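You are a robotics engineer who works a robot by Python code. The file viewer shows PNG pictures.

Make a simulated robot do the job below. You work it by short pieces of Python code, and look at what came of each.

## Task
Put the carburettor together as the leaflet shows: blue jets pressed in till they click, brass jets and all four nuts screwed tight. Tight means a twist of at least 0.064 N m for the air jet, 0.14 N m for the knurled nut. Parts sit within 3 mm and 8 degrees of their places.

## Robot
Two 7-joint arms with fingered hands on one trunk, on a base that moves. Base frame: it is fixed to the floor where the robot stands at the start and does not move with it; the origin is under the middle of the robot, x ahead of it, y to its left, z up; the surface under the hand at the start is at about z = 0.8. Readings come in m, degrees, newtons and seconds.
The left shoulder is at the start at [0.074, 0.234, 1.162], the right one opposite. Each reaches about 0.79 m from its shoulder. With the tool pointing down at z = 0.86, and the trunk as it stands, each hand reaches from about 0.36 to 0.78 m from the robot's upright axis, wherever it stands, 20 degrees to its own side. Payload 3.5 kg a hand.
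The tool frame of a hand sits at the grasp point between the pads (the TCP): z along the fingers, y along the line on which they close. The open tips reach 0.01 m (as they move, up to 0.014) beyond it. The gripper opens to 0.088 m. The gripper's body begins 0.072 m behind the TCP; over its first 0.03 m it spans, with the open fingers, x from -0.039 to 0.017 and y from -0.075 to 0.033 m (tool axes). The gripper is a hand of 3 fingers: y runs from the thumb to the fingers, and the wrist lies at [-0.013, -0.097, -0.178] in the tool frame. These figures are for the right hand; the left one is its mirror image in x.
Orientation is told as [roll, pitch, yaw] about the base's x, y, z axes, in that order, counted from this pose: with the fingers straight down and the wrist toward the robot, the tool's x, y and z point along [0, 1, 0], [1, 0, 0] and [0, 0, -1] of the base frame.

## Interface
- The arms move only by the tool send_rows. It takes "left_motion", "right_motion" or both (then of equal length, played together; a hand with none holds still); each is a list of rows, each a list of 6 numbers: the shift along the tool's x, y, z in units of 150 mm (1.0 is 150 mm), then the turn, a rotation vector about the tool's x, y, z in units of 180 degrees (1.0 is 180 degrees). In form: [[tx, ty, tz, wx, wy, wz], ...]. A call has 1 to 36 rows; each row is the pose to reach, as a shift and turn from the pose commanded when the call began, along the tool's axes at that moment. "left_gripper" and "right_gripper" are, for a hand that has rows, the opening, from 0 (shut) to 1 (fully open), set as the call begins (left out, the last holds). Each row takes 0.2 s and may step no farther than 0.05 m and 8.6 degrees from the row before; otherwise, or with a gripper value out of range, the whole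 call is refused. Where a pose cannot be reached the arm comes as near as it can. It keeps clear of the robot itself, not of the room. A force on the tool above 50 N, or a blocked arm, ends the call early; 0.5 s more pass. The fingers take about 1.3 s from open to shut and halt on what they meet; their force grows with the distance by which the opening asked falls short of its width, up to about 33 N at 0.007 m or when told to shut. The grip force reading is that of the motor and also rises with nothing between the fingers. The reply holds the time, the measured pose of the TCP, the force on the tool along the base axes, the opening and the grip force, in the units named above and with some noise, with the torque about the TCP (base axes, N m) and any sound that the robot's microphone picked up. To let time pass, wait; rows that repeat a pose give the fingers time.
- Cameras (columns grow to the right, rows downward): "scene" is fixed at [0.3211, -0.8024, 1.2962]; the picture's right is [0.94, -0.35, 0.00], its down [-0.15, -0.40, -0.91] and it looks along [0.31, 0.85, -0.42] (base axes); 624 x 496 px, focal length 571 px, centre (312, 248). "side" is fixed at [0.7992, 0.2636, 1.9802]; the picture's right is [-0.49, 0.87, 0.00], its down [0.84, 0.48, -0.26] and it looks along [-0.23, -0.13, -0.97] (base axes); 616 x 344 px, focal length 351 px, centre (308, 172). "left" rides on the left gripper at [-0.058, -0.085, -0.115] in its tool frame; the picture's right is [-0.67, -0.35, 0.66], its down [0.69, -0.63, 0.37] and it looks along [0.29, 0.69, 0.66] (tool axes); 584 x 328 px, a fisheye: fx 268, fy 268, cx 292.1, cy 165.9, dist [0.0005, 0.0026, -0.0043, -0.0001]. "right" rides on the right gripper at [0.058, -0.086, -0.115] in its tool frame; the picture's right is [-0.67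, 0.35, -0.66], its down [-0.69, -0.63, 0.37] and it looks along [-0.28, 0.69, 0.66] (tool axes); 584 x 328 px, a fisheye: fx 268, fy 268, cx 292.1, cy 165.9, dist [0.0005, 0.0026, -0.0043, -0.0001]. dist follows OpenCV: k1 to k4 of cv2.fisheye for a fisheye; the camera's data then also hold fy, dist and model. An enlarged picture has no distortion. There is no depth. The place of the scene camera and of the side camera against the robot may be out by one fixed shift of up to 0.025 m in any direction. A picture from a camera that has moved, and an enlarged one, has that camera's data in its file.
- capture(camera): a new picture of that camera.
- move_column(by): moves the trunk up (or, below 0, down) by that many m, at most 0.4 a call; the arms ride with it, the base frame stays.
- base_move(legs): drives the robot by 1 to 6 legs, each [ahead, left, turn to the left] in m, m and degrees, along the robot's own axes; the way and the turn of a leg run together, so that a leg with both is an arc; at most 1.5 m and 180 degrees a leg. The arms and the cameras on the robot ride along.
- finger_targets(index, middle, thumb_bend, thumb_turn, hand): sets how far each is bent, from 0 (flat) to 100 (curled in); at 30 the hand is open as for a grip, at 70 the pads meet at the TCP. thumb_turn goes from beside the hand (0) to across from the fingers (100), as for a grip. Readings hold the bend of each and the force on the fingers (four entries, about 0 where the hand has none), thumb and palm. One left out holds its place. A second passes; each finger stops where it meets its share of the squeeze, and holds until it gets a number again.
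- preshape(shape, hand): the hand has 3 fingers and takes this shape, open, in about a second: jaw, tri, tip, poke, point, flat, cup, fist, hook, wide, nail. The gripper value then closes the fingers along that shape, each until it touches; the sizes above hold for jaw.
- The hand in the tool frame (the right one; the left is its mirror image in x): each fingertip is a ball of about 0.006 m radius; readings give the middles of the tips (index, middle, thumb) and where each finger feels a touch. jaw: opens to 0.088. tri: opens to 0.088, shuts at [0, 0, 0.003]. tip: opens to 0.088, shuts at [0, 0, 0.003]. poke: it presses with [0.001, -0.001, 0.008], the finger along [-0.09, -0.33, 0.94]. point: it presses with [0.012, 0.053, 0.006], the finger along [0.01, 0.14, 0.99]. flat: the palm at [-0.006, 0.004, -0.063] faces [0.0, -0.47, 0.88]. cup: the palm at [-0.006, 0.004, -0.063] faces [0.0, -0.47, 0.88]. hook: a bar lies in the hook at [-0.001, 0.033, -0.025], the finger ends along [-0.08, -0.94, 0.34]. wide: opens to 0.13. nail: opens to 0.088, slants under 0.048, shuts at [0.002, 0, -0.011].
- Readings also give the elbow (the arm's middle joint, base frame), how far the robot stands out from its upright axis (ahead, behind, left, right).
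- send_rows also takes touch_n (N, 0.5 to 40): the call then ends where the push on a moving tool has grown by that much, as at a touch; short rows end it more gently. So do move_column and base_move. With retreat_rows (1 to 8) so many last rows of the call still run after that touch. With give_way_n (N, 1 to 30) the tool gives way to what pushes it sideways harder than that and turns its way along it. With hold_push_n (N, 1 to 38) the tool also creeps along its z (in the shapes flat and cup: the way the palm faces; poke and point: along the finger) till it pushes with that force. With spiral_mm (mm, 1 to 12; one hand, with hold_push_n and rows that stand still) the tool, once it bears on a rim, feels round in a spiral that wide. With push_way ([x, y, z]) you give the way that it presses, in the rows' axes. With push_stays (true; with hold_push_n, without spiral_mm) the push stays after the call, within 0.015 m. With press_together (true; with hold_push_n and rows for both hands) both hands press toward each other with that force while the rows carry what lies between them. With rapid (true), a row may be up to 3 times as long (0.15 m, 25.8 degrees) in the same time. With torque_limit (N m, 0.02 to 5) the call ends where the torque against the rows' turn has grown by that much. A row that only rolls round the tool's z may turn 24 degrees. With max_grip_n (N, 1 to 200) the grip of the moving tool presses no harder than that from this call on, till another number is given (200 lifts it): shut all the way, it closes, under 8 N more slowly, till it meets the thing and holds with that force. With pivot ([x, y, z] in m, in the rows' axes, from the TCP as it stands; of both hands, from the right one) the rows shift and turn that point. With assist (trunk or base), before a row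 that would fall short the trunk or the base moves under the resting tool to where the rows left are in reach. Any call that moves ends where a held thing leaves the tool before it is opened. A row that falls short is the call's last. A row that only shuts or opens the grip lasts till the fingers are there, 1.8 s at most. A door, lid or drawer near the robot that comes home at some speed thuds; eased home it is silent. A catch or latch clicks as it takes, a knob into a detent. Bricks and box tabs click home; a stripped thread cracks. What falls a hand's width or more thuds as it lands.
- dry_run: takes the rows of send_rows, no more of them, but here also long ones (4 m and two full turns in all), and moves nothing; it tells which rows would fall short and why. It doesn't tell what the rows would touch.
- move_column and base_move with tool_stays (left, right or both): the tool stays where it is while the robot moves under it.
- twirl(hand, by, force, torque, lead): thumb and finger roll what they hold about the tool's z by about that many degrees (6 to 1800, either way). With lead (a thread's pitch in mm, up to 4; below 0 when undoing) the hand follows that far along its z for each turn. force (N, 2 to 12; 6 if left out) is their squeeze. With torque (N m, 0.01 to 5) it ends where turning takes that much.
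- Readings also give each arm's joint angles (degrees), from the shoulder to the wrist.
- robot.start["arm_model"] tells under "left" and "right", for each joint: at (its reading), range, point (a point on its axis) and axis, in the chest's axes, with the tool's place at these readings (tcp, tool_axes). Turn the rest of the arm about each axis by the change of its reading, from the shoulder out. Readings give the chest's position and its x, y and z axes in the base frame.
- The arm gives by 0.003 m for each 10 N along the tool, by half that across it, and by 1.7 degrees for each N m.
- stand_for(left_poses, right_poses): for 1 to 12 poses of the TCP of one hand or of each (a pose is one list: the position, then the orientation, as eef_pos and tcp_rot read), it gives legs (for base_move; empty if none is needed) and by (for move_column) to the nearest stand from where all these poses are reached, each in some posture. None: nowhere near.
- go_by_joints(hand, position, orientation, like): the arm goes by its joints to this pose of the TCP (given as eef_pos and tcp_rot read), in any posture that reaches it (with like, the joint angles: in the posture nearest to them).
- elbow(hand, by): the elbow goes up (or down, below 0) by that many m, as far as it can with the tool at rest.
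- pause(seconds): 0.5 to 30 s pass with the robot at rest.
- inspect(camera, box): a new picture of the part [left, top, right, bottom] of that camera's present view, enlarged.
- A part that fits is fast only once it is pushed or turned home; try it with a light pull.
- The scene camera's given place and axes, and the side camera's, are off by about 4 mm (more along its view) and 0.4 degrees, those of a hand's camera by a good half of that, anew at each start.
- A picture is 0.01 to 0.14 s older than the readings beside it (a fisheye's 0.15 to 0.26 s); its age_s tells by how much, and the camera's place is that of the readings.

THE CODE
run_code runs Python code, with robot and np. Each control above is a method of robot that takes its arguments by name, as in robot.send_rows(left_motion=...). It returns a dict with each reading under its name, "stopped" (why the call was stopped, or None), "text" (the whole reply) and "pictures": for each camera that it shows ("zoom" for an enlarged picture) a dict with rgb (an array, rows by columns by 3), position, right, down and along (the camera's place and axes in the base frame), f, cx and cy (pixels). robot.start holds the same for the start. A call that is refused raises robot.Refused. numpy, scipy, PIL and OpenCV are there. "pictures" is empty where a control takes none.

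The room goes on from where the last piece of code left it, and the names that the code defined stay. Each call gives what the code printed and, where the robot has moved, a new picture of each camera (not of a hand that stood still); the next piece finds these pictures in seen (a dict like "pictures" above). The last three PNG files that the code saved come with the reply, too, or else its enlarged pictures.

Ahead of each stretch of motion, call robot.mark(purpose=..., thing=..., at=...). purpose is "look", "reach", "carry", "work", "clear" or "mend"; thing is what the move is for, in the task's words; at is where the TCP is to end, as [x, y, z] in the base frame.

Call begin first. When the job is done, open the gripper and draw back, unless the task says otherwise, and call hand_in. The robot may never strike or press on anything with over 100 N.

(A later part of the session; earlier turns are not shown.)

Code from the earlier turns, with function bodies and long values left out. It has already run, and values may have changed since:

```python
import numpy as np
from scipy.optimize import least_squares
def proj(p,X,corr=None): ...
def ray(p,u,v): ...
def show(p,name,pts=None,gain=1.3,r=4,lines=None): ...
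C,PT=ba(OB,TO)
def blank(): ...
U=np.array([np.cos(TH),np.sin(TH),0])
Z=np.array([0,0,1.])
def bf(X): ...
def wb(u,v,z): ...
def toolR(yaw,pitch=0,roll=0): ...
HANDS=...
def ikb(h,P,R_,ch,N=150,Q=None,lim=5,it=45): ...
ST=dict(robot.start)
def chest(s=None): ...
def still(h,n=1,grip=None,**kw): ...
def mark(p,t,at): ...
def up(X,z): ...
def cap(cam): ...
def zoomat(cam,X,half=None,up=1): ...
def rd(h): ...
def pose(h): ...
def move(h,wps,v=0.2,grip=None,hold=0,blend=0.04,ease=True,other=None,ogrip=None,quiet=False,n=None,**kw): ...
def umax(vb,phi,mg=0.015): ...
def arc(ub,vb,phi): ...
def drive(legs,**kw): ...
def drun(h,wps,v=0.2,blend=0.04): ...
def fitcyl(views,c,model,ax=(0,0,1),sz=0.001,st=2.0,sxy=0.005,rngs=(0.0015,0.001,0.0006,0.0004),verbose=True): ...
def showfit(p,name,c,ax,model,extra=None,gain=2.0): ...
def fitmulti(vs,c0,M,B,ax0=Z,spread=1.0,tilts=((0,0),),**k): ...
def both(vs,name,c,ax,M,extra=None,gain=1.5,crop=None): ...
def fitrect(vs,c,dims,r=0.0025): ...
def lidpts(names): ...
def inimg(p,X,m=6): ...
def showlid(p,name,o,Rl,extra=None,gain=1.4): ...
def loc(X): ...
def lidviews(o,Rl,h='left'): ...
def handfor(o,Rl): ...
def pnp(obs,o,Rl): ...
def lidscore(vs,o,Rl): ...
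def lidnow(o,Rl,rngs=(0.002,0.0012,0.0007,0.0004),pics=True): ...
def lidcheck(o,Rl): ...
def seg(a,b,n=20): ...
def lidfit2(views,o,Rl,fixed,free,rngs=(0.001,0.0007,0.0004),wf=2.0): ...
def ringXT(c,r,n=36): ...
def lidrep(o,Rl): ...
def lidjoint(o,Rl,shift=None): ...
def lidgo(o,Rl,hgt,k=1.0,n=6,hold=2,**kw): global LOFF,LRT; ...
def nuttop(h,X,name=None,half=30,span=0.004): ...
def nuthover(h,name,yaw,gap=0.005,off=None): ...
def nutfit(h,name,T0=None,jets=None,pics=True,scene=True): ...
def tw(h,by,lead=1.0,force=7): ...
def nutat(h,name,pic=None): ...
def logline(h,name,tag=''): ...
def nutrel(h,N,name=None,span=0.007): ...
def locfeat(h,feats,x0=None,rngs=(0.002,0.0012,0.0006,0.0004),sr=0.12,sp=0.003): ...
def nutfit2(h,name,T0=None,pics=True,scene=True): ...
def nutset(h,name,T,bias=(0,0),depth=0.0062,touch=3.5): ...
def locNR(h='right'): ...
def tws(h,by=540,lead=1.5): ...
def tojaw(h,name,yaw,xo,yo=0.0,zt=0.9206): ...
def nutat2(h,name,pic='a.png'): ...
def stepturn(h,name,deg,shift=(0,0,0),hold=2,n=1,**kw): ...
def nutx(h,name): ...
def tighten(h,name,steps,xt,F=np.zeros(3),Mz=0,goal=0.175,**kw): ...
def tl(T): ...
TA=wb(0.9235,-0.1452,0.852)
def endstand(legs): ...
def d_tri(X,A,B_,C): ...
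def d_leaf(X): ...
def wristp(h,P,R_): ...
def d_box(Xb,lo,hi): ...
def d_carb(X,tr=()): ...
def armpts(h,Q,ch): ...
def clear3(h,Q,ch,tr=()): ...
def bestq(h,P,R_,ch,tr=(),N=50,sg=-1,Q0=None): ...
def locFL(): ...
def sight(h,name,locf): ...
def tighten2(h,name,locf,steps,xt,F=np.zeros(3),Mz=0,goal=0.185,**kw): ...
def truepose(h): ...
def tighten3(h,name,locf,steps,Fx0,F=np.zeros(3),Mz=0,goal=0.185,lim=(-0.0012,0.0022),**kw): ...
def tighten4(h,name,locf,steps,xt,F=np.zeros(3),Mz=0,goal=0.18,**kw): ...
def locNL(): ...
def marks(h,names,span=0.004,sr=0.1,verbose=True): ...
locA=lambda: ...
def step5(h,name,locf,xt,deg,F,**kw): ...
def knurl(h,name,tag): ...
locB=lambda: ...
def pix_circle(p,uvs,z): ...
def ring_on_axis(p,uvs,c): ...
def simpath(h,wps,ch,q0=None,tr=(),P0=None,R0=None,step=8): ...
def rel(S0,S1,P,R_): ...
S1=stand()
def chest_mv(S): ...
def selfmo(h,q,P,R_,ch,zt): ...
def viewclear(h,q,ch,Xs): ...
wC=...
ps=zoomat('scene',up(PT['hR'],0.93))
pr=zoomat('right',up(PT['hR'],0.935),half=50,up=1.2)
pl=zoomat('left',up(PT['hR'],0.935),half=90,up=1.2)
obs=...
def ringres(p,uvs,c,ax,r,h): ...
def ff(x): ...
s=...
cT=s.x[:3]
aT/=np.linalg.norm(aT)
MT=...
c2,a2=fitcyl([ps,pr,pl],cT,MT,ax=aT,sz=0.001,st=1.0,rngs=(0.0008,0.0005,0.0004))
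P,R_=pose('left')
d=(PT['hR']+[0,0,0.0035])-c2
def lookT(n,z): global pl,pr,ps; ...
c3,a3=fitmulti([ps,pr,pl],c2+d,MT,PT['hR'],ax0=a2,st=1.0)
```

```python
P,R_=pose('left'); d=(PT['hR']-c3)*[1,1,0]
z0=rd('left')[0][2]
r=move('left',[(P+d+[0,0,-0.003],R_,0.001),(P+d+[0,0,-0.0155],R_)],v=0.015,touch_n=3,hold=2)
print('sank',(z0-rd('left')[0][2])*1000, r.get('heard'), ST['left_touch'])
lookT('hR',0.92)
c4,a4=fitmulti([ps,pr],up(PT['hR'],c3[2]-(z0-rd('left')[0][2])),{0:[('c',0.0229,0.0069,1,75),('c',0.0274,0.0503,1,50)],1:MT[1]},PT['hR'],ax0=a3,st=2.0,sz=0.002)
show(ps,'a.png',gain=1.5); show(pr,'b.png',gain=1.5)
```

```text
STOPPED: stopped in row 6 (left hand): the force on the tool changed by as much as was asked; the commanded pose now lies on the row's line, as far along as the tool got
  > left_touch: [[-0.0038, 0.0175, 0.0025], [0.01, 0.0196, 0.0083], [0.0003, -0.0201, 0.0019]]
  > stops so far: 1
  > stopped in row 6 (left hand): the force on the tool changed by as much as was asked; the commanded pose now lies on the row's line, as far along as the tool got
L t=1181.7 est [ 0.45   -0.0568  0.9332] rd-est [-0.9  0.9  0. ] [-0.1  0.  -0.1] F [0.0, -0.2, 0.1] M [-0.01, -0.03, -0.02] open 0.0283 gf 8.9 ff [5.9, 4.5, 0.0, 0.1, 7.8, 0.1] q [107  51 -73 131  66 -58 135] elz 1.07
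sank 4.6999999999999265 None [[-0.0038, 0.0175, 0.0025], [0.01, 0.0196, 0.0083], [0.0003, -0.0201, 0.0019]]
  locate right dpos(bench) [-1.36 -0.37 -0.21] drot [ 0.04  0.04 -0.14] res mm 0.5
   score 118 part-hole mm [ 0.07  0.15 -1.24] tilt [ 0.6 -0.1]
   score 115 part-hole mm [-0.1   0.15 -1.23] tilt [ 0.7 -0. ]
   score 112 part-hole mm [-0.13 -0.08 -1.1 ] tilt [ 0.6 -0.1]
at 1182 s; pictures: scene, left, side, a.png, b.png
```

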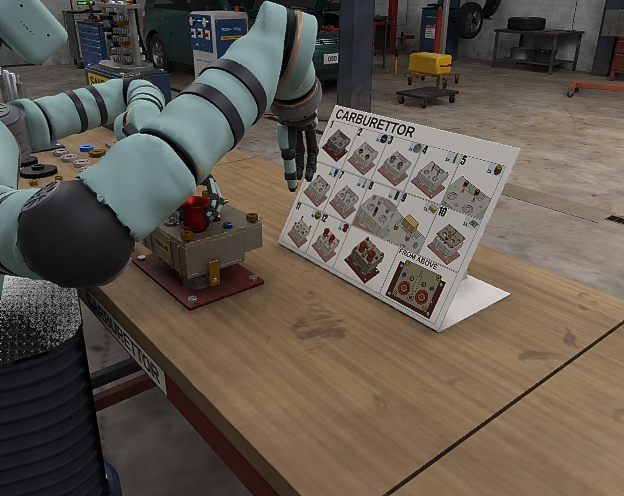

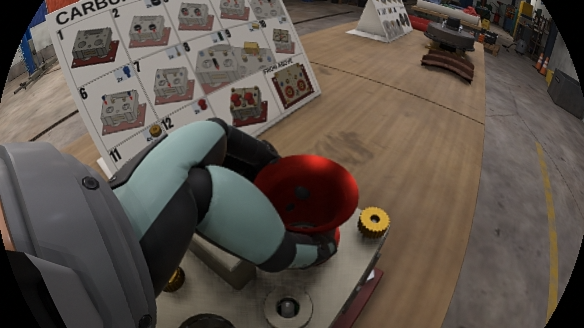

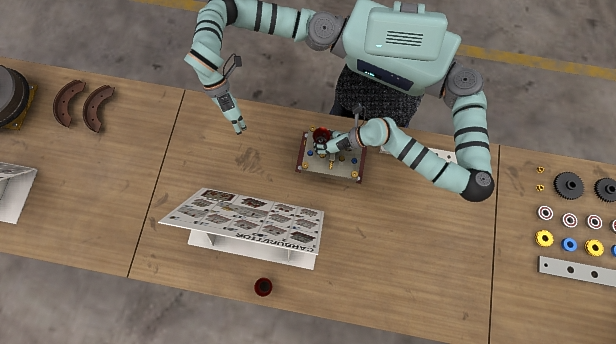

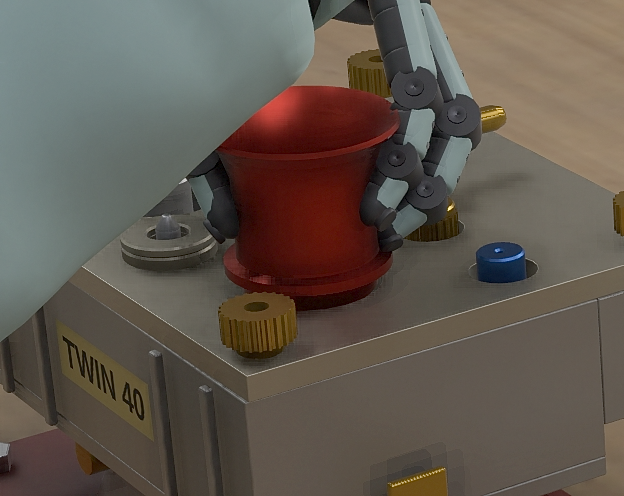

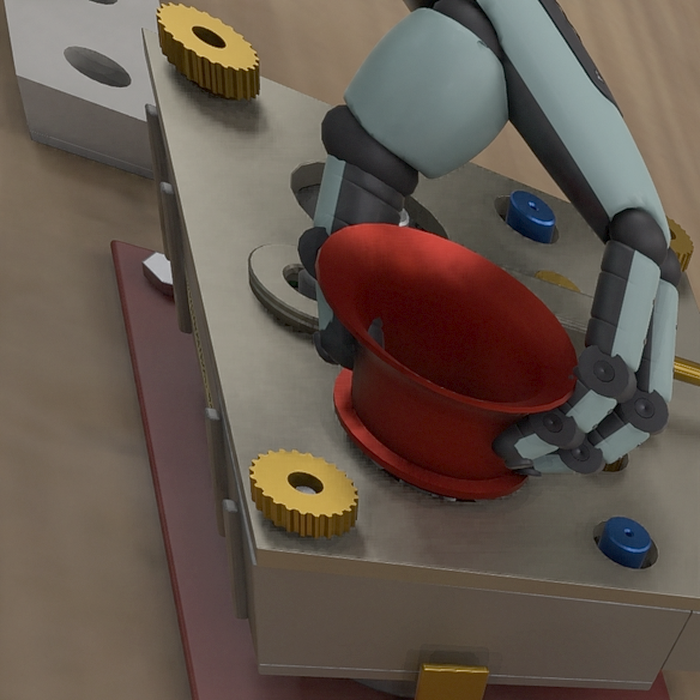

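```python
P,R_=pose('left'); z0=rd('left')[0][2]
r=move('left',[(P+[0,0,-0.010],R_)],v=0.012,touch_n=3.5,hold=2)
print('sank',(z0-rd('left')[0][2])*1000, r.get('heard'), ST['left_touch'])
lookT('hR',0.92)
MT2={0:[('c',0.0229,0.0069,1,75),('c',0.0274,0.0503,1,50)],1:MT[1]}
c4,a4=fitmulti([ps,pr],up(PT['hR'],c4[2]-(z0-rd('left')[0][2])),MT2,PT['hR'],ax0=a4,st=2.0,sz=0.002)
show(ps,'a.png',gain=1.5); show(pr,'b.png',gain=1.5)
```

```text
STOPPED: stopped in row 6 (left hand): the force on the tool changed by as much as was asked; the commanded pose now lies on the row's line, as far along as the tool got
  > left_touch: [[-0.0055, 0.0168, 0.0018], [0.0104, 0.0192, 0.009], [0.0011, -0.02, 0.0016]]
  > stops so far: 1
  > stopped in row 6 (left hand): the force on the tool changed by as much as was asked; the commanded pose now lies on the row's line, as far along as the tool got
L t=1183.4 est [ 0.45   -0.0568  0.9253] rd-est [-0.4  0.1  0. ] [-0.1  0.  -0.1] F [0.6, -1.4, 0.3] M [-0.02, 0.04, 0.03] open 0.0272 gf 9.4 ff [4.7, 4.9, 0.0, 0.0, 7.9, 0.0] q [106  51 -73 131  65 -58 136] elz 1.06
sank 7.900000000000018 None [[-0.0055, 0.0168, 0.0018], [0.0104, 0.0192, 0.009], [0.0011, -0.02, 0.0016]]
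  locate right dpos(bench) [-1.35 -0.49 -0.41] drot [ 0.04  0.04 -0.14] res mm 0.5
   score 113 part-hole mm [-0.58  0.81 -6.49] tilt [-0.1 -2.2]
   score 110 part-hole mm [-0.65  0.79 -6.36] tilt [ 0.3 -2.3]
   score 105 part-hole mm [-0.54  0.75 -6.44] tilt [ 0.1 -2.3]
at 1183 s; pictures: scene, left, side, a.png, b.png
```

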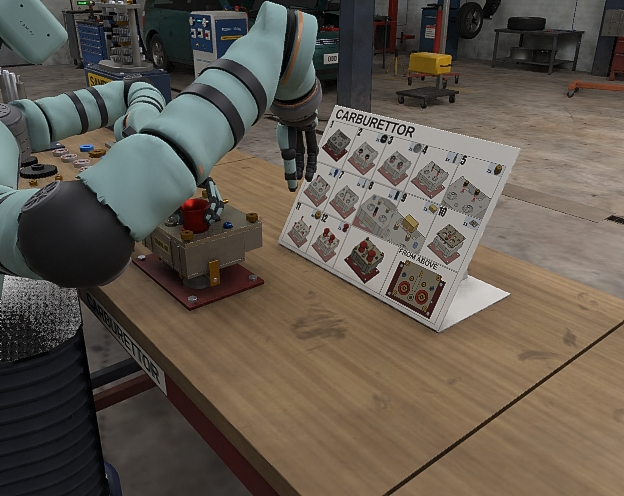

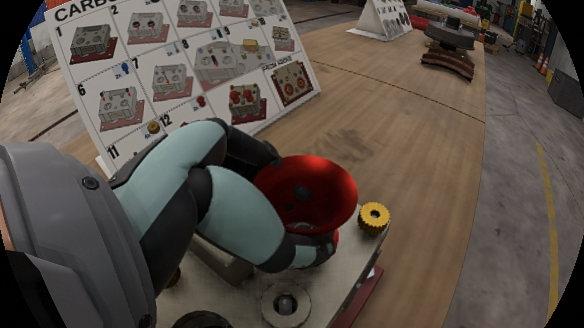

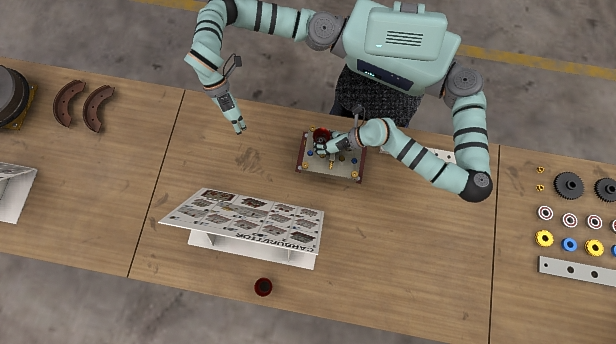

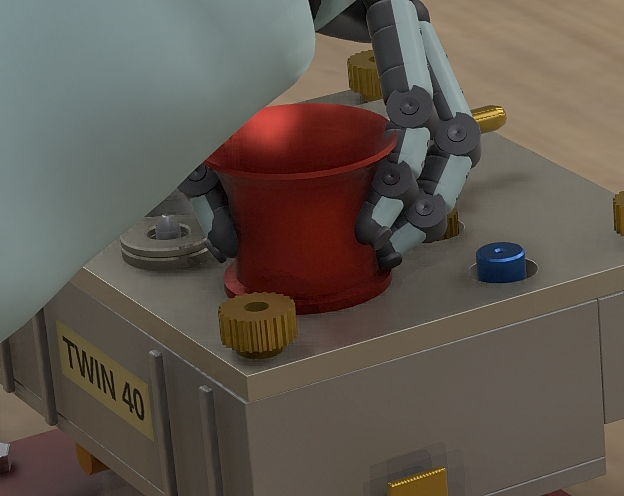

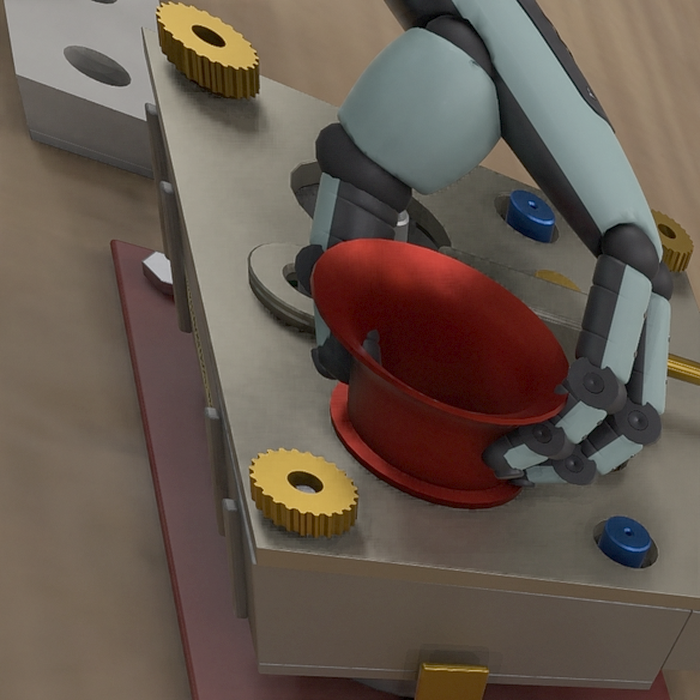

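```python
GA2=wb(0.928,-0.1455,0.8275)
for phi in(-45,-55,-62,-70,-78):
    for vb in(0.04,0.10,0.16):
        S=(umax(vb,phi),vb,phi); ch=chest_mv(S); o=[]
        for yw,ro in((-20,-45),(-20,-52),(-10,-45),(-30,-52)):
            b=bestq('left',GA2,toolR(yw,0,ro),ch,tr=('boreR',),N=30)
            if b: o.append(f'{yw}/{ro}: {b}')
        print(np.round(S,3)); [print('     ',x) for x in o]
```

```text
[  0.078   0.04  -45.   ]
      -20/-45: sc27 [ 74  72 -59  46 145 -43  17] lf29 tb26 cb37 mg19 el0.99
      -20/-52: sc24 [ 65  67 -36  42 137 -50  18] lf35 tb23 cb20 mg27 el0.95
      -10/-45: sc19 [ 78  79 -74  59 132 -25  36] lf18 tb26 cb50 mg32 el1.01
[  0.078   0.1   -45.   ]
      -20/-45: sc27 [ 81  62 -61  35 140 -44  20] lf29 tb26 cb48 mg24 el0.98
      -20/-52: sc24 [ 75  59 -43  31 136 -49  17] lf35 tb23 cb34 mg28 el0.96
      -10/-45: sc19 [ 85  70 -79  51 127 -25  42] lf18 tb26 cb75 mg37 el1.01
[  0.078   0.16  -45.   ]
      -10/-45: sc19 [ 76  49 -27  36  86 -46  49] lf18 tb26 cb49 mg34 el0.95
[  0.087   0.04  -55.   ]
      -20/-45: sc27 [ 44  87 -36  58 145 -39  18] lf29 tb26 cb28 mg19 el1.00
      -20/-52: sc24 [ 38  81 -21  55 146 -43  16] lf35 tb23 cb22 mg18 el0.97
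      -10/-45: sc19 [ 54  96 -59  70 141 -19  29] lf18 tb26 cb35 mg23 el1.04
      -30/-52: sc8 [ 52  77 -31  37 159 -64   6] lf39 tb23 cb4 mg5 el0.96
[  0.087   0.1   -55.   ]
      -20/-45: sc9 [ 71  85 -72  54 159 -32  12] lf29 tb26 cb53 mg5 el1.02
      -20/-52: sc24 [ 51  77 -33  51 140 -41  21] lf35 tb23 cb45 mg24 el0.96
      -10/-45: sc19 [ 85  90 -95  66 148 -14  27] lf18 tb26 cb60 mg16 el1.05
      -30/-52: sc23 [ 61  67 -21  30 140 -66  11] lf43 tb23 cb12 mg24 el0.95
[  0.087   0.16  -55.   ]
      -20/-45: sc27 [ 74  75 -64  45 141 -36  24] lf29 tb26 cb73 mg23 el0.99
      -20/-52: sc24 [ 67  72 -49  43 143 -38  19] lf35 tb23 cb67 mg21 el0.97
      -10/-45: sc19 [ 84  80 -86  58 125 -19  49] lf18 tb26 cb91 mg39 el1.03
[  0.091   0.04  -62.   ]
      -20/-45: sc10 [ 14  93 -14  61 158 -36   9] lf29 tb26 cb27 mg6 el1.01
      -20/-52: sc24 [ 12  82   4  58 145 -45  16] lf35 tb23 cb14 mg19 el0.96
      -10/-45: sc19 [  2  89   5  71 120 -29  43] lf18 tb26 cb26 mg44 el1.00
      -30/-52: sc8 [ 28  82  -8  42 159 -64   6] lf39 tb23 cb-1 mg5 el0.96
[  0.091   0.1   -62.   ]
      -20/-45: sc16 [ 40  93 -40  59 154 -33  14] lf29 tb26 cb38 mg10 el1.01
      -20/-52: sc24 [ 27  79  -5  56 133 -43  24] lf35 tb23 cb30 mg31 el0.95
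      -10/-45: sc19 [ 59 100 -71  71 152 -14  22] lf18 tb26 cb45 mg12 el1.06
      -30/-52: sc8 [ 43  80 -25  39 159 -59   7] lf49 tb23 cb18 mg5 el0.97
[  0.091   0.16  -62.   ]
      -20/-45: sc27 [ 44  75 -13  53 112 -47  38] lf29 tb26 cb53 mg51 el0.95
      -20/-52: sc24 [ 42  64   9  51 103 -56  36] lf35 tb23 cb35 mg49 el0.91
      -10/-45: sc19 [ 69  92 -74  65 125 -16  48] lf18 tb26 cb71 mg39 el1.04
      -30/-52: sc24 [ 55  68  -7  30 129 -65  15] lf50 tb23 cb22 mg28 el0.94
[  0.098   0.04  -70.   ]
      -20/-45: sc9 [-24  88  22  63 159 -38   7] lf27 tb26 cb32 mg5 el1.02
      -20/-52: sc20 [-14  79  27  61 149 -45  13] lf35 tb23 cb9 mg15 el0.97
      -10/-45: sc12 [-41  92  29  72 155 -19  14] lf11 tb26 cb41 mg9 el1.05
      -30/-52: sc6 [  0  80  19  45 159 -65   6] lf36 tb23 cb-5 mg5 el0.96
[  0.098   0.1   -70.   ]
      -20/-45: sc4 [ 12  67  36  63 102 -64  40] lf29 tb26 cb-7 mg61 el0.90
      -20/-52: sc-22 [ 19  58  48  61  98 -73  38] lf35 tb2 cb-33 mg59 el0.87
      -10/-45: sc19 [-15  90  16  72 120 -23  46] lf18 tb26 cb34 mg44 el1.02
      -30/-52: sc17 [ 14  80  10  45 151 -61  11] lf50 tb23 cb6 mg13 el0.95
[  0.098   0.16  -70.   ]
      -20/-45: sc27 [ 20  92 -19  59 147 -31  21] lf29 tb26 cb50 mg17 el1.01
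      -20/-52: sc24 [ 16  82   1  57 137 -38  24] lf35 tb23 cb46 mg27 el0.96
      -10/-45: sc19 [  9  88   0  68 102 -29  61] lf18 tb26 cb52 mg59 el0.99
      -30/-52: sc9 [ 31  83 -15  40 159 -55   7] lf53 tb23 cb33 mg5 el0.97
[  0.109   0.04  -78.   ]
      -20/-45: sc9 [-43  78  40  65 159 -39   5] lf24 tb26 cb29 mg5 el1.02
      -20/-52: sc8 [-35  73  40  62 159 -45   6] lf35 tb23 cb14 mg5 el0.98
      -10/-45: sc12 [-32  65  50  76 111 -41  43] lf18 tb26 cb1 mg34 el0.96
      -30/-52: sc7 [-20  74  39  47 159 -67   6] lf32 tb23 cb-4 mg5 el0.96
[  0.109   0.1   -78.   ]
      -20/-45: sc27 [-29  79  36  65 139 -39  21] lf29 tb26 cb29 mg25 el0.99
      -20/-52: sc-47 [  49   51  103   65   59 -118   30] lf-41 tb4 cb-58 mg44 el0.87
      -10/-45: sc19 [-45  84  37  74 132 -19  34] lf18 tb26 cb39 mg21 el1.04
      -30/-52: sc-19 [  0  68  48  49 128 -74  21] lf44 tb23 cb-30 mg36 el0.91
[  0.109   0.16  -78.   ]
      -20/-45: sc27 [ -8  76  31  63 117 -45  36] lf29 tb26 cb32 mg47 el0.95
      -20/-52: sc8 [-17  85  18  60 159 -32   9] lf35 tb23 cb40 mg5 el1.00
      -10/-45: sc19 [-13  75  34  73  94 -39  62] lf18 tb26 cb34 mg53 el0.95
      -30/-52: sc23 [  1  79  21  46 149 -57  12] lf53 tb23 cb22 mg15 el0.96
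at 1183 s; pictures: none, as the robot has not moved
```

```python
P,R_=pose('left'); W=wb(0.80,0.13,0.98); RW=toolR(-5,0,-50)
wO=[(P-0.05*R_[:,2]+[0,0,0.003],R_,0.02),(wb(0.60,0.09,1.02),toolR(-20,0,-47),0.06),(W,RW)]
q=simpath('left',wO,chest(),tr=()); drun('left',wO,v=0.2)
S2=np.array([0.087,0.16,-55.])
for t in np.linspace(0,1,9)[1:]:
    ch=chest_mv(S1+(S2-S1)*t); q=ikb('left',W,RW,ch,Q=[q],lim=2)[0]; dl,dt,dc,el=clear3('left',q[None],ch,('boreR',))
    print(round(t,2),q.round(0),(np.r_[dl,dt,dc]*1000).round(0),bf(el[0]).round(2))
for yw,ro in((-20,-48),(-20,-52),(-24,-52)):
    RA=toolR(yw,0,ro); print(yw,ro)
    wA=[(wb(0.915,0.04,0.92),RA,0.05),(GA2-0.08*RA[:,2],RA,0.03),(GA2,RA)]
    simpath('left',wA,chest_mv(S2),q0=q,P0=W,R0=RW,tr=('boreR',))
```

```text
[ 0.4693 -0.0271  0.9637] [109  60 -72 131  75 -53 126] lf/tb/cb [184. 128.  15.] mg 13.0 el [0.54 0.42 1.09]
   [0.6  0.09 1.02] [108  85 -69 122 101 -45  96] lf/tb/cb [132. 169.  35.] mg 13.0 el [0.47 0.53 1.11]
   [0.8  0.13 0.98] [ 99  72 -71  85 108 -39  74] lf/tb/cb [ 94. 167. 121.] mg 25.0 el [0.51 0.48 1.07]
13 rows: every row is in reach
leaflet clearance 0.094 at [0.697 0.109 1.001] part 0 wrist-shoulder 0.296 0.472
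0.12 [ 97.  82. -71.  91. 106. -37.  76.] [123. 164. 155.] [0.52 0.49 1.07]
0.25 [ 94.  91. -71.  96. 107. -35.  77.] [123. 161. 152.] [0.52 0.49 1.08]
0.38 [ 90. 101. -71. 101. 109. -32.  75.] [123. 159. 148.] [0.52 0.49 1.1 ]
0.5 [ 87. 111. -72. 105. 113. -28.  70.] [123. 158. 142.] [0.51 0.48 1.11]
0.62 [ 86. 120. -76. 107. 121. -24.  63.] [123. 158. 139.] [0.51 0.47 1.13]
0.75 [ 89. 129. -83. 110. 129. -23.  54.] [123. 158. 137.] [0.5  0.46 1.13]
0.88 [ 93. 137. -89. 111. 134. -24.  47.] [123. 160. 118.] [0.49 0.45 1.13]
1.0 [ 97. 145. -94. 111. 138. -27.  43.] [123. 161. 101.] [0.48 0.44 1.13]
-20 -48
  unreachable at [0.9006 0.0512 0.9275]
-20 -52
  unreachable at [0.9006 0.0512 0.9275]
-24 -52
  unreachable at [0.9006 0.0512 0.9275]
at 1183 s; pictures: scene, side
```

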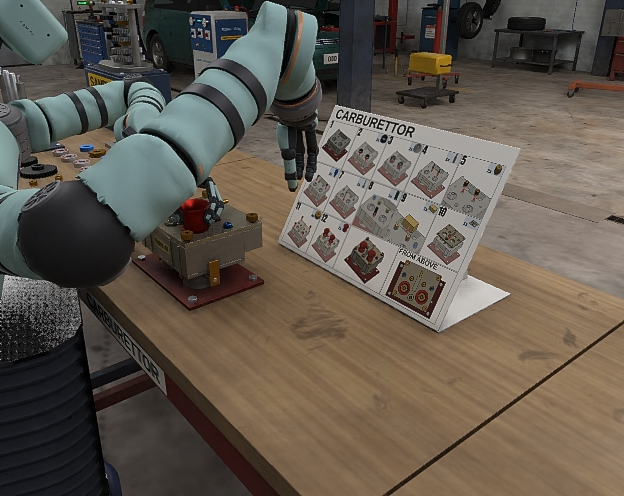

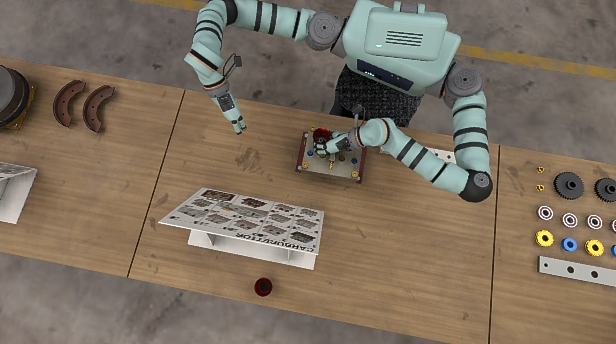

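```python
def trial(W,RW,S2,RA,verbose=True):
    wO=[(P-0.05*R_[:,2]+[0,0,0.003],R_,0.02),(wb(0.60,0.09,1.02),toolR(-15,0,-47),0.06),(wb(0.80,0.09,0.98),RW,0.05),(W,RW)]
    q=simpath('left',wO,chest(),tr=())
    for t in np.linspace(0,1,9)[1:]:
        ch=chest_mv(S1+(S2-S1)*t); qq=ikb('left',W,RW,ch,Q=[q],lim=2)
        if not len(qq): print('fail',t); return
        q=qq[0]; dl,dt,dc,el=clear3('left',q[None],ch,('boreR',))
    print('   after arc',q.round(0),(np.r_[dl,dt,dc]*1000).round(0),bf(el[0]).round(2))
    wA=[(GA2-0.10*RA[:,2],RA,0.03),(GA2,RA)]
    simpath('left',wA,chest_mv(S2),q0=q,P0=W,R0=RW,tr=('boreR',)); return wO,wA
for Wb,yw,S2,ya in[((0.88,0.02,0.93),0,(0.087,0.16,-55),-18),((0.88,0.02,0.93),0,(0.08,0.14,-48),-15),((0.90,0.0,0.91),5,(0.091,0.18,-60),-18)]:
    print(Wb,yw,S2,ya); trial(wb(*Wb),toolR(yw,0,-50),np.array(S2),toolR(ya,0,-52))
```

```text
(0.88, 0.02, 0.93) 0 (0.087, 0.16, -55) -18
   [ 0.4693 -0.0271  0.9637] [109  60 -72 131  75 -53 126] lf/tb/cb [184. 128.  15.] mg 13.0 el [0.54 0.42 1.09]
   [0.6  0.09 1.02] [109  85 -70 125  94 -48 108] lf/tb/cb [133. 169.  35.] mg 12.0 el [0.47 0.53 1.11]
   [0.8  0.09 0.98] [103  68 -73  87  91 -40  95] lf/tb/cb [ 76. 168. 117.] mg 23.0 el [0.53 0.46 1.07]
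   [0.88 0.02 0.93] [101  42 -69  48 102 -38  68] lf/tb/cb [ 47. 126. 137.] mg 46.0 el [0.55 0.34 1.03]
   after arc [ 78. 119. -81.  97.  97. -13.  86.] [ 47. 126.  99.] [0.59 0.35 1.12]
   [ 0.9524 -0.0706  0.8891] [ 71  86 -63  47 162 -42  16] lf/tb/cb [37. 88. 95.] mg 2.0 el [0.65 0.23 1.02]
   [ 0.928  -0.1455  0.8275] [ 72  76 -66  47 156 -30  14] lf/tb/cb [32. 23. 77.] mg 3.0 el [0.65 0.19 0.99]
(0.88, 0.02, 0.93) 0 (0.08, 0.14, -48) -15
   [ 0.4693 -0.0271  0.9637] [109  60 -72 131  75 -53 126] lf/tb/cb [184. 128.  15.] mg 13.0 el [0.54 0.42 1.09]
   [0.6  0.09 1.02] [109  85 -70 125  94 -48 108] lf/tb/cb [133. 169.  35.] mg 12.0 el [0.47 0.53 1.11]
   [0.8  0.09 0.98] [103  68 -73  87  91 -40  95] lf/tb/cb [ 76. 168. 117.] mg 23.0 el [0.53 0.46 1.07]
   [0.88 0.02 0.93] [101  42 -69  48 102 -38  68] lf/tb/cb [ 47. 126. 137.] mg 46.0 el [0.55 0.34 1.03]
   after arc [ 80. 109. -76.  93.  97. -19.  85.] [ 47. 126. 113.] [0.58 0.36 1.1 ]
   [ 0.9484 -0.0694  0.8891] [ 75  77 -57  45 145 -42  25] lf/tb/cb [ 35.  87. 103.] mg 19.0 el [0.64 0.23 1.01]
   [ 0.928  -0.1455  0.8275] [ 77  65 -60  41 139 -33  24] lf/tb/cb [27. 23. 69.] mg 20.0 el [0.64 0.18 0.97]
(0.9, 0.0, 0.91) 5 (0.091, 0.18, -60) -18
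   [ 0.4693 -0.0271  0.9637] [109  60 -72 131  75 -53 126] lf/tb/cb [184. 128.  15.] mg 13.0 el [0.54 0.42 1.09]
   [0.6  0.09 1.02] [109  85 -70 125  94 -48 108] lf/tb/cb [133. 169.  35.] mg 12.0 el [0.47 0.53 1.11]
   [0.8  0.09 0.98] [104  68 -74  90  82 -43 109] lf/tb/cb [ 76. 168. 117.] mg 22.0 el [0.52 0.46 1.07]
   [0.9  0.   0.91] [102  33 -69  36  98 -36  70] lf/tb/cb [ 25. 106. 132.] mg 34.0 el [0.55 0.29 1.01]
   after arc [ 74. 119. -83.  96.  61. -14. 126.] [ 25. 106.  95.] [0.61 0.33 1.12]
  unreachable at [ 0.9327 -0.0441  0.8969]
at 1183 s; pictures: none, as the robot has not moved
```

```python
print(HANDS.round(3))
Hs=HANDS.copy(); Hs[:,0]*=-1
for yw in(-15,-20,-25):
    for ro in(-45,-52,-58):
        RA=toolR(yw,0,ro); X=GA2+Hs[:,:3]@RA.T; d=d_leaf(X)-Hs[:,3]; i=d.argsort()[:3]
        print(yw,ro,[(int(k),int(d[k]*1000),bf(X[k]).round(3).tolist()) for k in i],'table',int((X[2:,2]-Hs[2:,3]-0.803).min()*1000))
```

```text
[[ 0.     0.04   0.     0.012]
 [ 0.    -0.04   0.     0.012]
 [ 0.     0.045 -0.03   0.02 ]
 [ 0.    -0.04  -0.035  0.015]
 [-0.003  0.02  -0.07   0.025]
 [ 0.    -0.04  -0.07   0.022]
 [-0.01  -0.02  -0.095  0.035]
 [-0.012 -0.05  -0.12   0.04 ]
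 [-0.013 -0.075 -0.15   0.045]
 [ 0.058 -0.086 -0.115  0.025]
 [ 0.03  -0.08  -0.125  0.02 ]]
-15 -45 [(9, 22, [0.855, -0.084, 0.95]), (10, 42, [0.868, -0.06, 0.937]), (8, 55, [0.885, -0.015, 0.924])] table 25
-15 -52 [(9, 27, [0.859, -0.07, 0.944]), (10, 49, [0.871, -0.047, 0.928]), (3, 56, [0.897, -0.109, 0.849])] table 22
-15 -58 [(9, 33, [0.862, -0.059, 0.938]), (3, 55, [0.897, -0.106, 0.846]), (10, 56, [0.874, -0.038, 0.919])] table 20
-20 -45 [(9, 28, [0.861, -0.078, 0.95]), (10, 51, [0.876, -0.055, 0.937]), (3, 59, [0.899, -0.109, 0.852])] table 25
-20 -52 [(9, 35, [0.866, -0.064, 0.944]), (3, 58, [0.9, -0.106, 0.849]), (10, 59, [0.88, -0.043, 0.928])] table 22
-20 -58 [(9, 42, [0.87, -0.053, 0.938]), (3, 58, [0.901, -0.104, 0.846]), (1, 61, [0.89, -0.132, 0.828])] table 20
-25 -45 [(9, 35, [0.867, -0.073, 0.95]), (10, 60, [0.884, -0.051, 0.937]), (1, 60, [0.892, -0.129, 0.828])] table 25
-25 -52 [(9, 43, [0.873, -0.059, 0.944]), (1, 60, [0.892, -0.129, 0.828]), (3, 61, [0.903, -0.104, 0.849])] table 22
-25 -58 [(9, 51, [0.878, -0.049, 0.938]), (1, 60, [0.892, -0.129, 0.828]), (3, 61, [0.904, -0.102, 0.846])] table 20
at 1183 s; pictures: none, as the robot has not moved
```

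```python
W=wb(0.88,0.03,0.93); RW=toolR(0,0,-50); S2=np.array([0.082,0.14,-50.]); RA=toolR(-19,0,-50)
P,R_=pose('left')
mark('clear','red trumpet',P-0.05*R_[:,2])
still('left',1,grip=0.054,max_grip_n=200)
print(ST['left_finger forces'],ST.get('left_fingertips'))
lookT('hR',0.92); show(ps,'a.png',gain=1.5); show(pr,'b.png',gain=1.5)
c5,a5=fitmulti([ps,pr],c4,MT2,PT['hR'],ax0=Z,st=2.0,sz=0.002)
```

```text
> left_mean force: [0.16, -0.6, 0.26]
  > stops so far: 1
L t=1184.8 est [ 0.45   -0.0568  0.9253] rd-est [-0.8  1.2  1. ] [ 0.1  0.1 -0.2] F [0.0, -0.1, -0.1] M [-0.02, 0.03, -0.01] open 0.0543 gf 0.1 ff [0.1, 0.0, 0.0, 0.0, 0.1, 0.1] q [106  51 -73 131  65 -58 136] elz 1.06
[0.1, 0.0, 0.0, 0.0, 0.1, 0.1] [[-0.0053, 0.0328, 0.0028], [0.0087, 0.0347, 0.0018], [0.0001, -0.0338, 0.0029]]
  locate right dpos(bench) [-1.42 -0.21 -0.37] drot [ 0.04  0.02 -0.15] res mm 0.41
   score 114 part-hole mm [ 0.64 -0.88 -6.72] tilt [0.1 0.5]
   score 114 part-hole mm [ 0.75 -0.77 -6.63] tilt [0.  0.3]
   score 104 part-hole mm [ 0.53 -0.58 -6.78] tilt [0.2 0.4]
at 1185 s; pictures: scene, left, side, a.png, b.png
```

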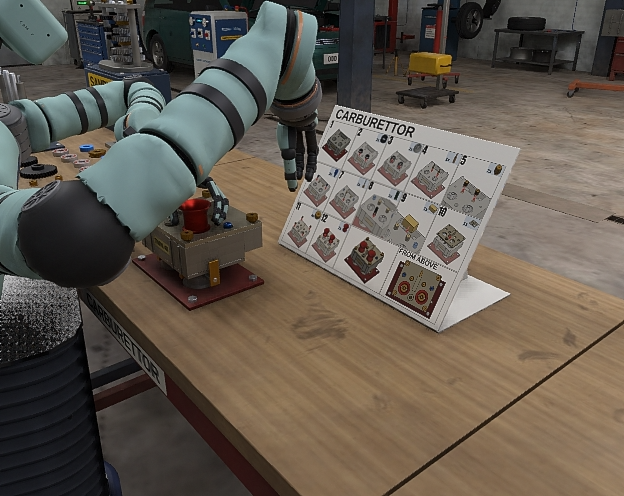

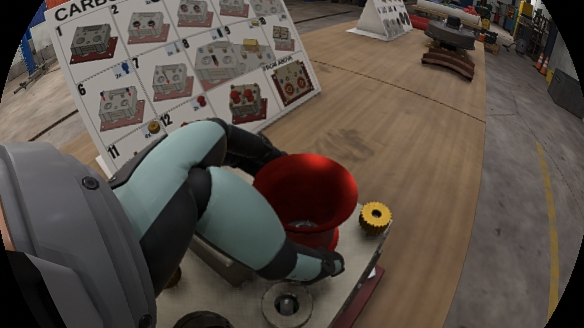

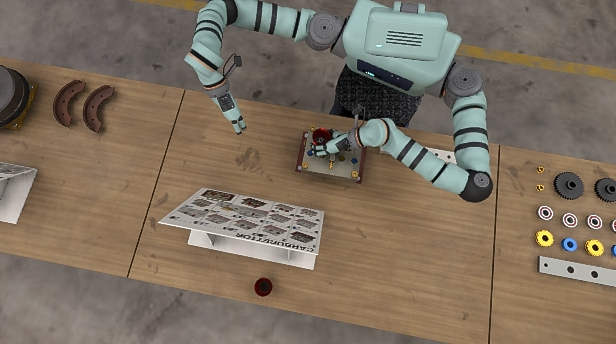

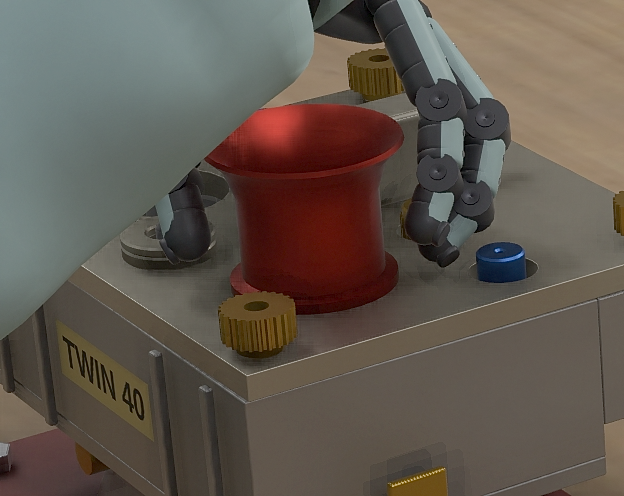

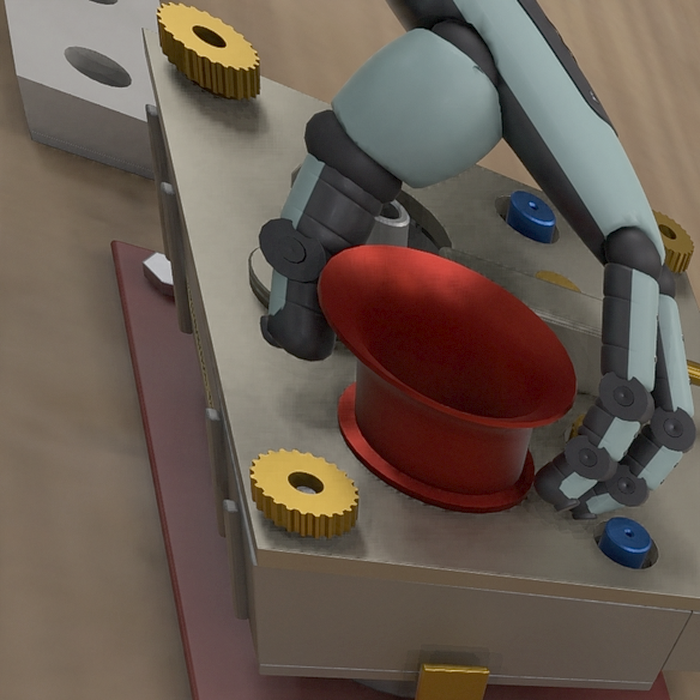

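```python
P,R_=pose('left')
wO=[(P-0.055*R_[:,2]+[0,0,0.002],R_,0.015),(wb(0.60,0.09,1.025),toolR(-15,0,-47),0.06),(wb(0.80,0.095,0.98),RW,0.05),(W,RW)]
drun('left',wO,v=0.2)
mark('reach','red trumpet',GA2)
r=move('left',wO,v=0.2,hold=1)
```

```text
16 rows: every row is in reach
leaflet clearance 0.057 at [0.88 0.03 0.93] part 9 wrist-shoulder 0.295 0.556
  > stops so far: 1
L t=1189.0 est [0.88 0.03 0.93] rd-est [ 0.4 -2.3  2.4] [ 0.2  0.2 -0.2] F [-0.9, -0.8, -0.4] M [0.01, 0.03, 0.01] open 0.0546 gf 0.1 ff [0.1, 0.0, 0.0, 0.1, 0.1, 0.1] q [101  44 -69  51 102 -39  70] elz 1.03
at 1189 s; pictures: scene, left, side
```

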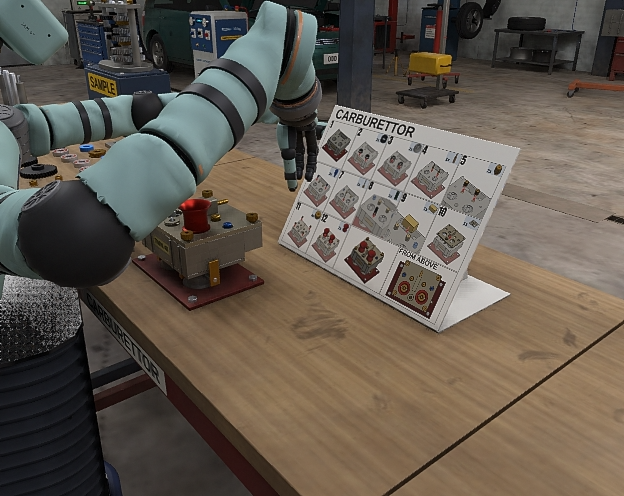

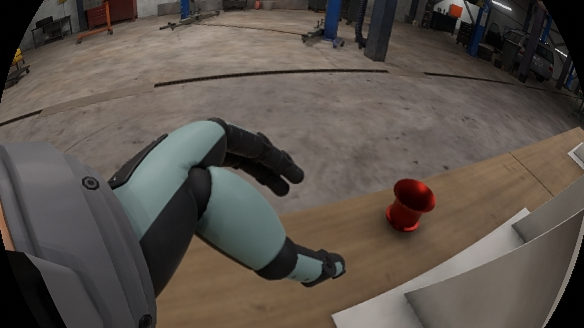

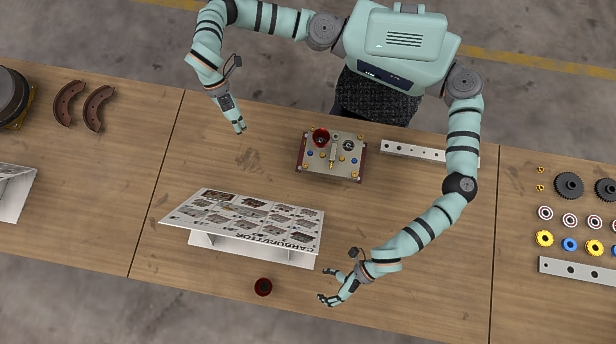

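```python
leg=arc(*S2); print(leg)
r=drive([leg],tool_stays='left'); print(r['stopped'],r['text'].split('\n')[0][:300])
print(bf(ST['left_elbow']),ST['left_joint angles'],ST['chest position'],ST['trunk travel left (down, up)'])
```

```text
[0.017245530143407576, 0.0015970899338021958, -35.07305344086128]
  > stops so far: 1
R t=1194.4 est [ 0.1722 -0.4615  1.05  ] rd-est [ 3.7  2.9 -1.2] [-0.1  0.1  0.4] F [0.0, -0.4, -0.6] M [-0.04, -0.01, 0.0] open 0.0339 gf 0.1 ff [0.1, 0.0, 0.1, 0.1, 0.0, 0.0] q [ 90  96 -40  98 148 -96  13] elz 1.1
L t=1194.4 est [0.88 0.03 0.93] rd-est [-1.2  0.4  2.7] [-0.  -0.  -0.1] F [-1.3, 0.6, -0.7] M [0.0, 0.01, -0.01] open 0.0546 gf 0.2 ff [0.0, 0.0, 0.0, 0.0, 0.0, 0.0] q [ 74 115 -74  95 106 -16  76] elz 1.11
stand [  0.0804   0.139  -50.1269]
None time: 1194.4
[0.5725 0.3637 1.1127] [74.5, 115.2, -74.1, 95.3, 106.3, -16.1, 75.9] [0.0892, 0.1247, 1.0186] [-0.108, 0.346]
at 1194 s; pictures: scene, right, side
```

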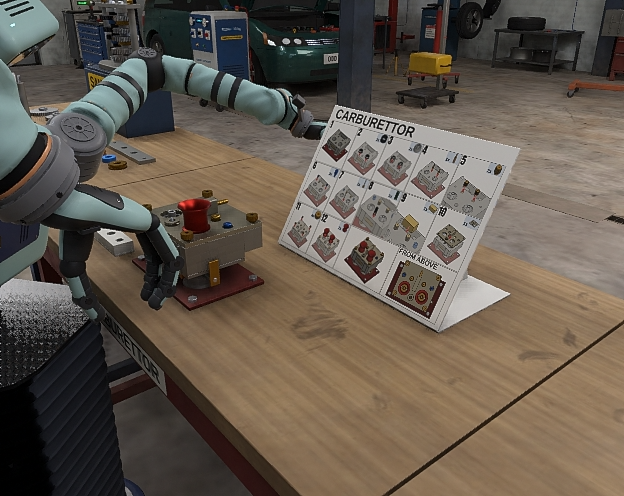

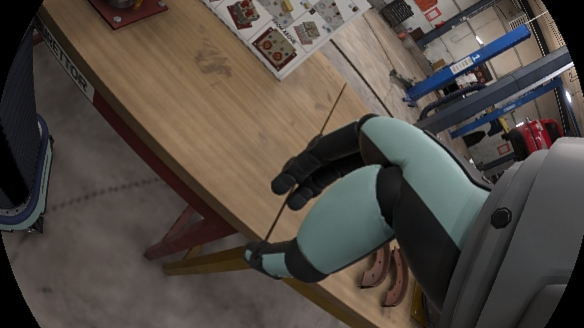

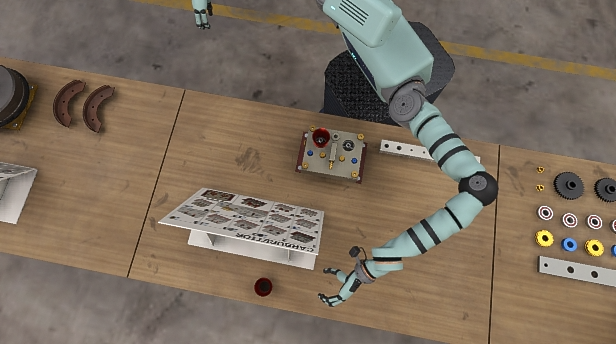

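```python
pA3=zoomat('left',TA-[0,0,0.024],half=36,up=1.2)
MA=[('c',0.0274,0.0503,0),('c',0.0229,0.0069,1,70)]
cA,aA=fitmulti([pA3],wb(0.9255,-0.1455,0.802),MA,wb(0.9255,-0.1455,0.802),spread=2.0,st=0.3,sz=0.002,rngs=(0.003,0.002,0.001,0.0006,0.0004))
showfit(pA3,'a.png',cA,aA,MA,None,1.6)
pl=cap('left'); G=[wb(0.66,-0.085,0.805),wb(0.837,-0.085,0.805),wb(0.79,-0.085,1.03)]
show(pl,'b.png',lines=[seg(G[0],G[1]),seg(G[1],G[2])],gain=1.4)
GA2=cA+[0,0,0.0283]; sd=RA[:,0]*[1,1,0]; GA2=GA2+0.0012*sd/np.linalg.norm(sd); print(bf(GA2))
wA=[(GA2-0.09*RA[:,2]-0.008*U,RA,0.03),(GA2-0.04*RA[:,2],RA,0.01),(GA2,RA)]
simpath('left',wA,chest(),tr=('boreR',)); drun('left',wA,v=0.12)
```

```text
score 85 part-hole mm [ 2.12  2.08 -3.98] tilt [ 0.2 -0.4]
   score 31 part-hole mm [ 1.08 -2.33 -1.85] tilt [-0.2  0.2]
   score 29 part-hole mm [ 1.96 -3.22 -2.62] tilt [-0.   0.2]
[ 0.928  -0.1423  0.8263]
   [ 0.9425 -0.0771  0.8842] [ 76  79 -60  44 151 -46  21] lf/tb/cb [38. 82. 95.] mg 13.0 el [0.64 0.22 1.01]
   [ 0.938  -0.1133  0.852 ] [ 76  72 -60  40 149 -42  19] lf/tb/cb [59. 50. 81.] mg 14.0 el [0.64 0.19 0.99]
   [ 0.928  -0.1423  0.8263] [ 76  67 -62  39 147 -38  18] lf/tb/cb [32. 23. 65.] mg 16.0 el [0.64 0.17 0.98]
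12 rows: every row is in reach
leaflet clearance 0.032 at [ 0.928 -0.142  0.826] part 9 wrist-shoulder 0.44 0.573
at 1194 s; pictures: scene, side, a.png, b.png
```

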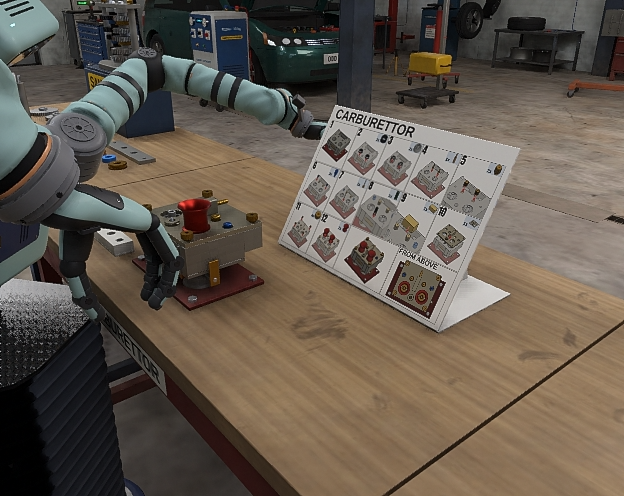

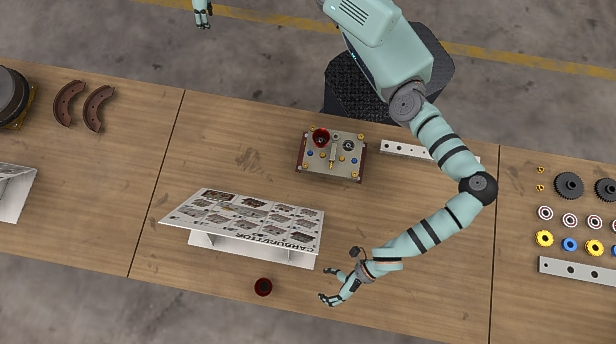

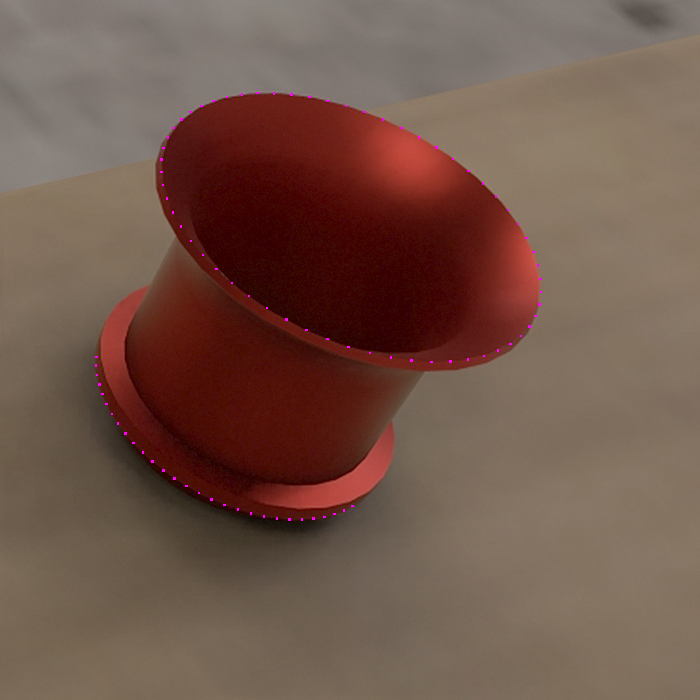

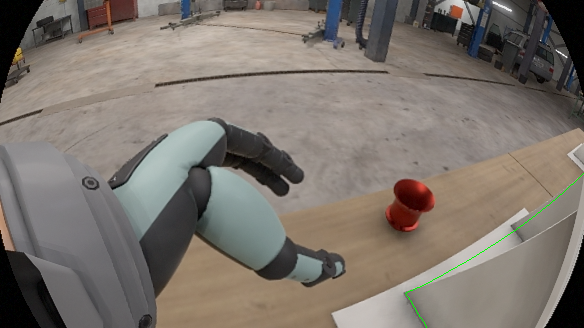

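```python
GA2=wb(0.9275,-0.1428,0.829)
wA=[(GA2-0.09*RA[:,2]-0.008*U,RA,0.03),(GA2-0.04*RA[:,2],RA,0.01),(GA2,RA)]
mark('reach','red trumpet',GA2)
r=move('left',wA,v=0.12,grip=0.082,hold=3)
pA4=zoomat('left',GA2,half=78,up=1.2)
MA2=[('c',0.0274,0.0503,-1,120)]
cA,aA=fitmulti([pA4],wb(0.927,-0.144,0.801),MA2,rd('left')[0],spread=2.0,st=0.2,sz=0.003,rngs=(0.003,0.002,0.001,0.0006,0.0004))
showfit(pA4,'a.png',cA,aA,MA,None,1.6); print(bf(cA),bf(pA4['tcp'][0]))
```

```text
> left_mean force: [0.14, 0.04, 0.22]
  > stops so far: 1
L t=1198.0 est [ 0.9275 -0.1428  0.829 ] rd-est [-1.9 -0.2  1.7] [-0.   0.  -0.1] F [0.1, 0.0, 0.1] M [-0.03, 0.04, -0.01] open 0.0811 gf 0.0 ff [0.0, 0.1, 0.0, 0.1, 0.0, 0.1] q [ 73  68 -54  43 137 -39  24] elz 0.97
   score 45 part-hole mm [  1.22  -1.57 -32.34] tilt [-0. -0.]
   score 45 part-hole mm [  1.27  -1.63 -32.39] tilt [-0. -0.]
   score 45 part-hole mm [  1.21  -1.57 -32.34] tilt [-0. -0.]
[ 0.9268 -0.1445  0.7984] [ 0.9275 -0.1428  0.829 ]
at 1198 s; pictures: scene, left, side, a.png
```

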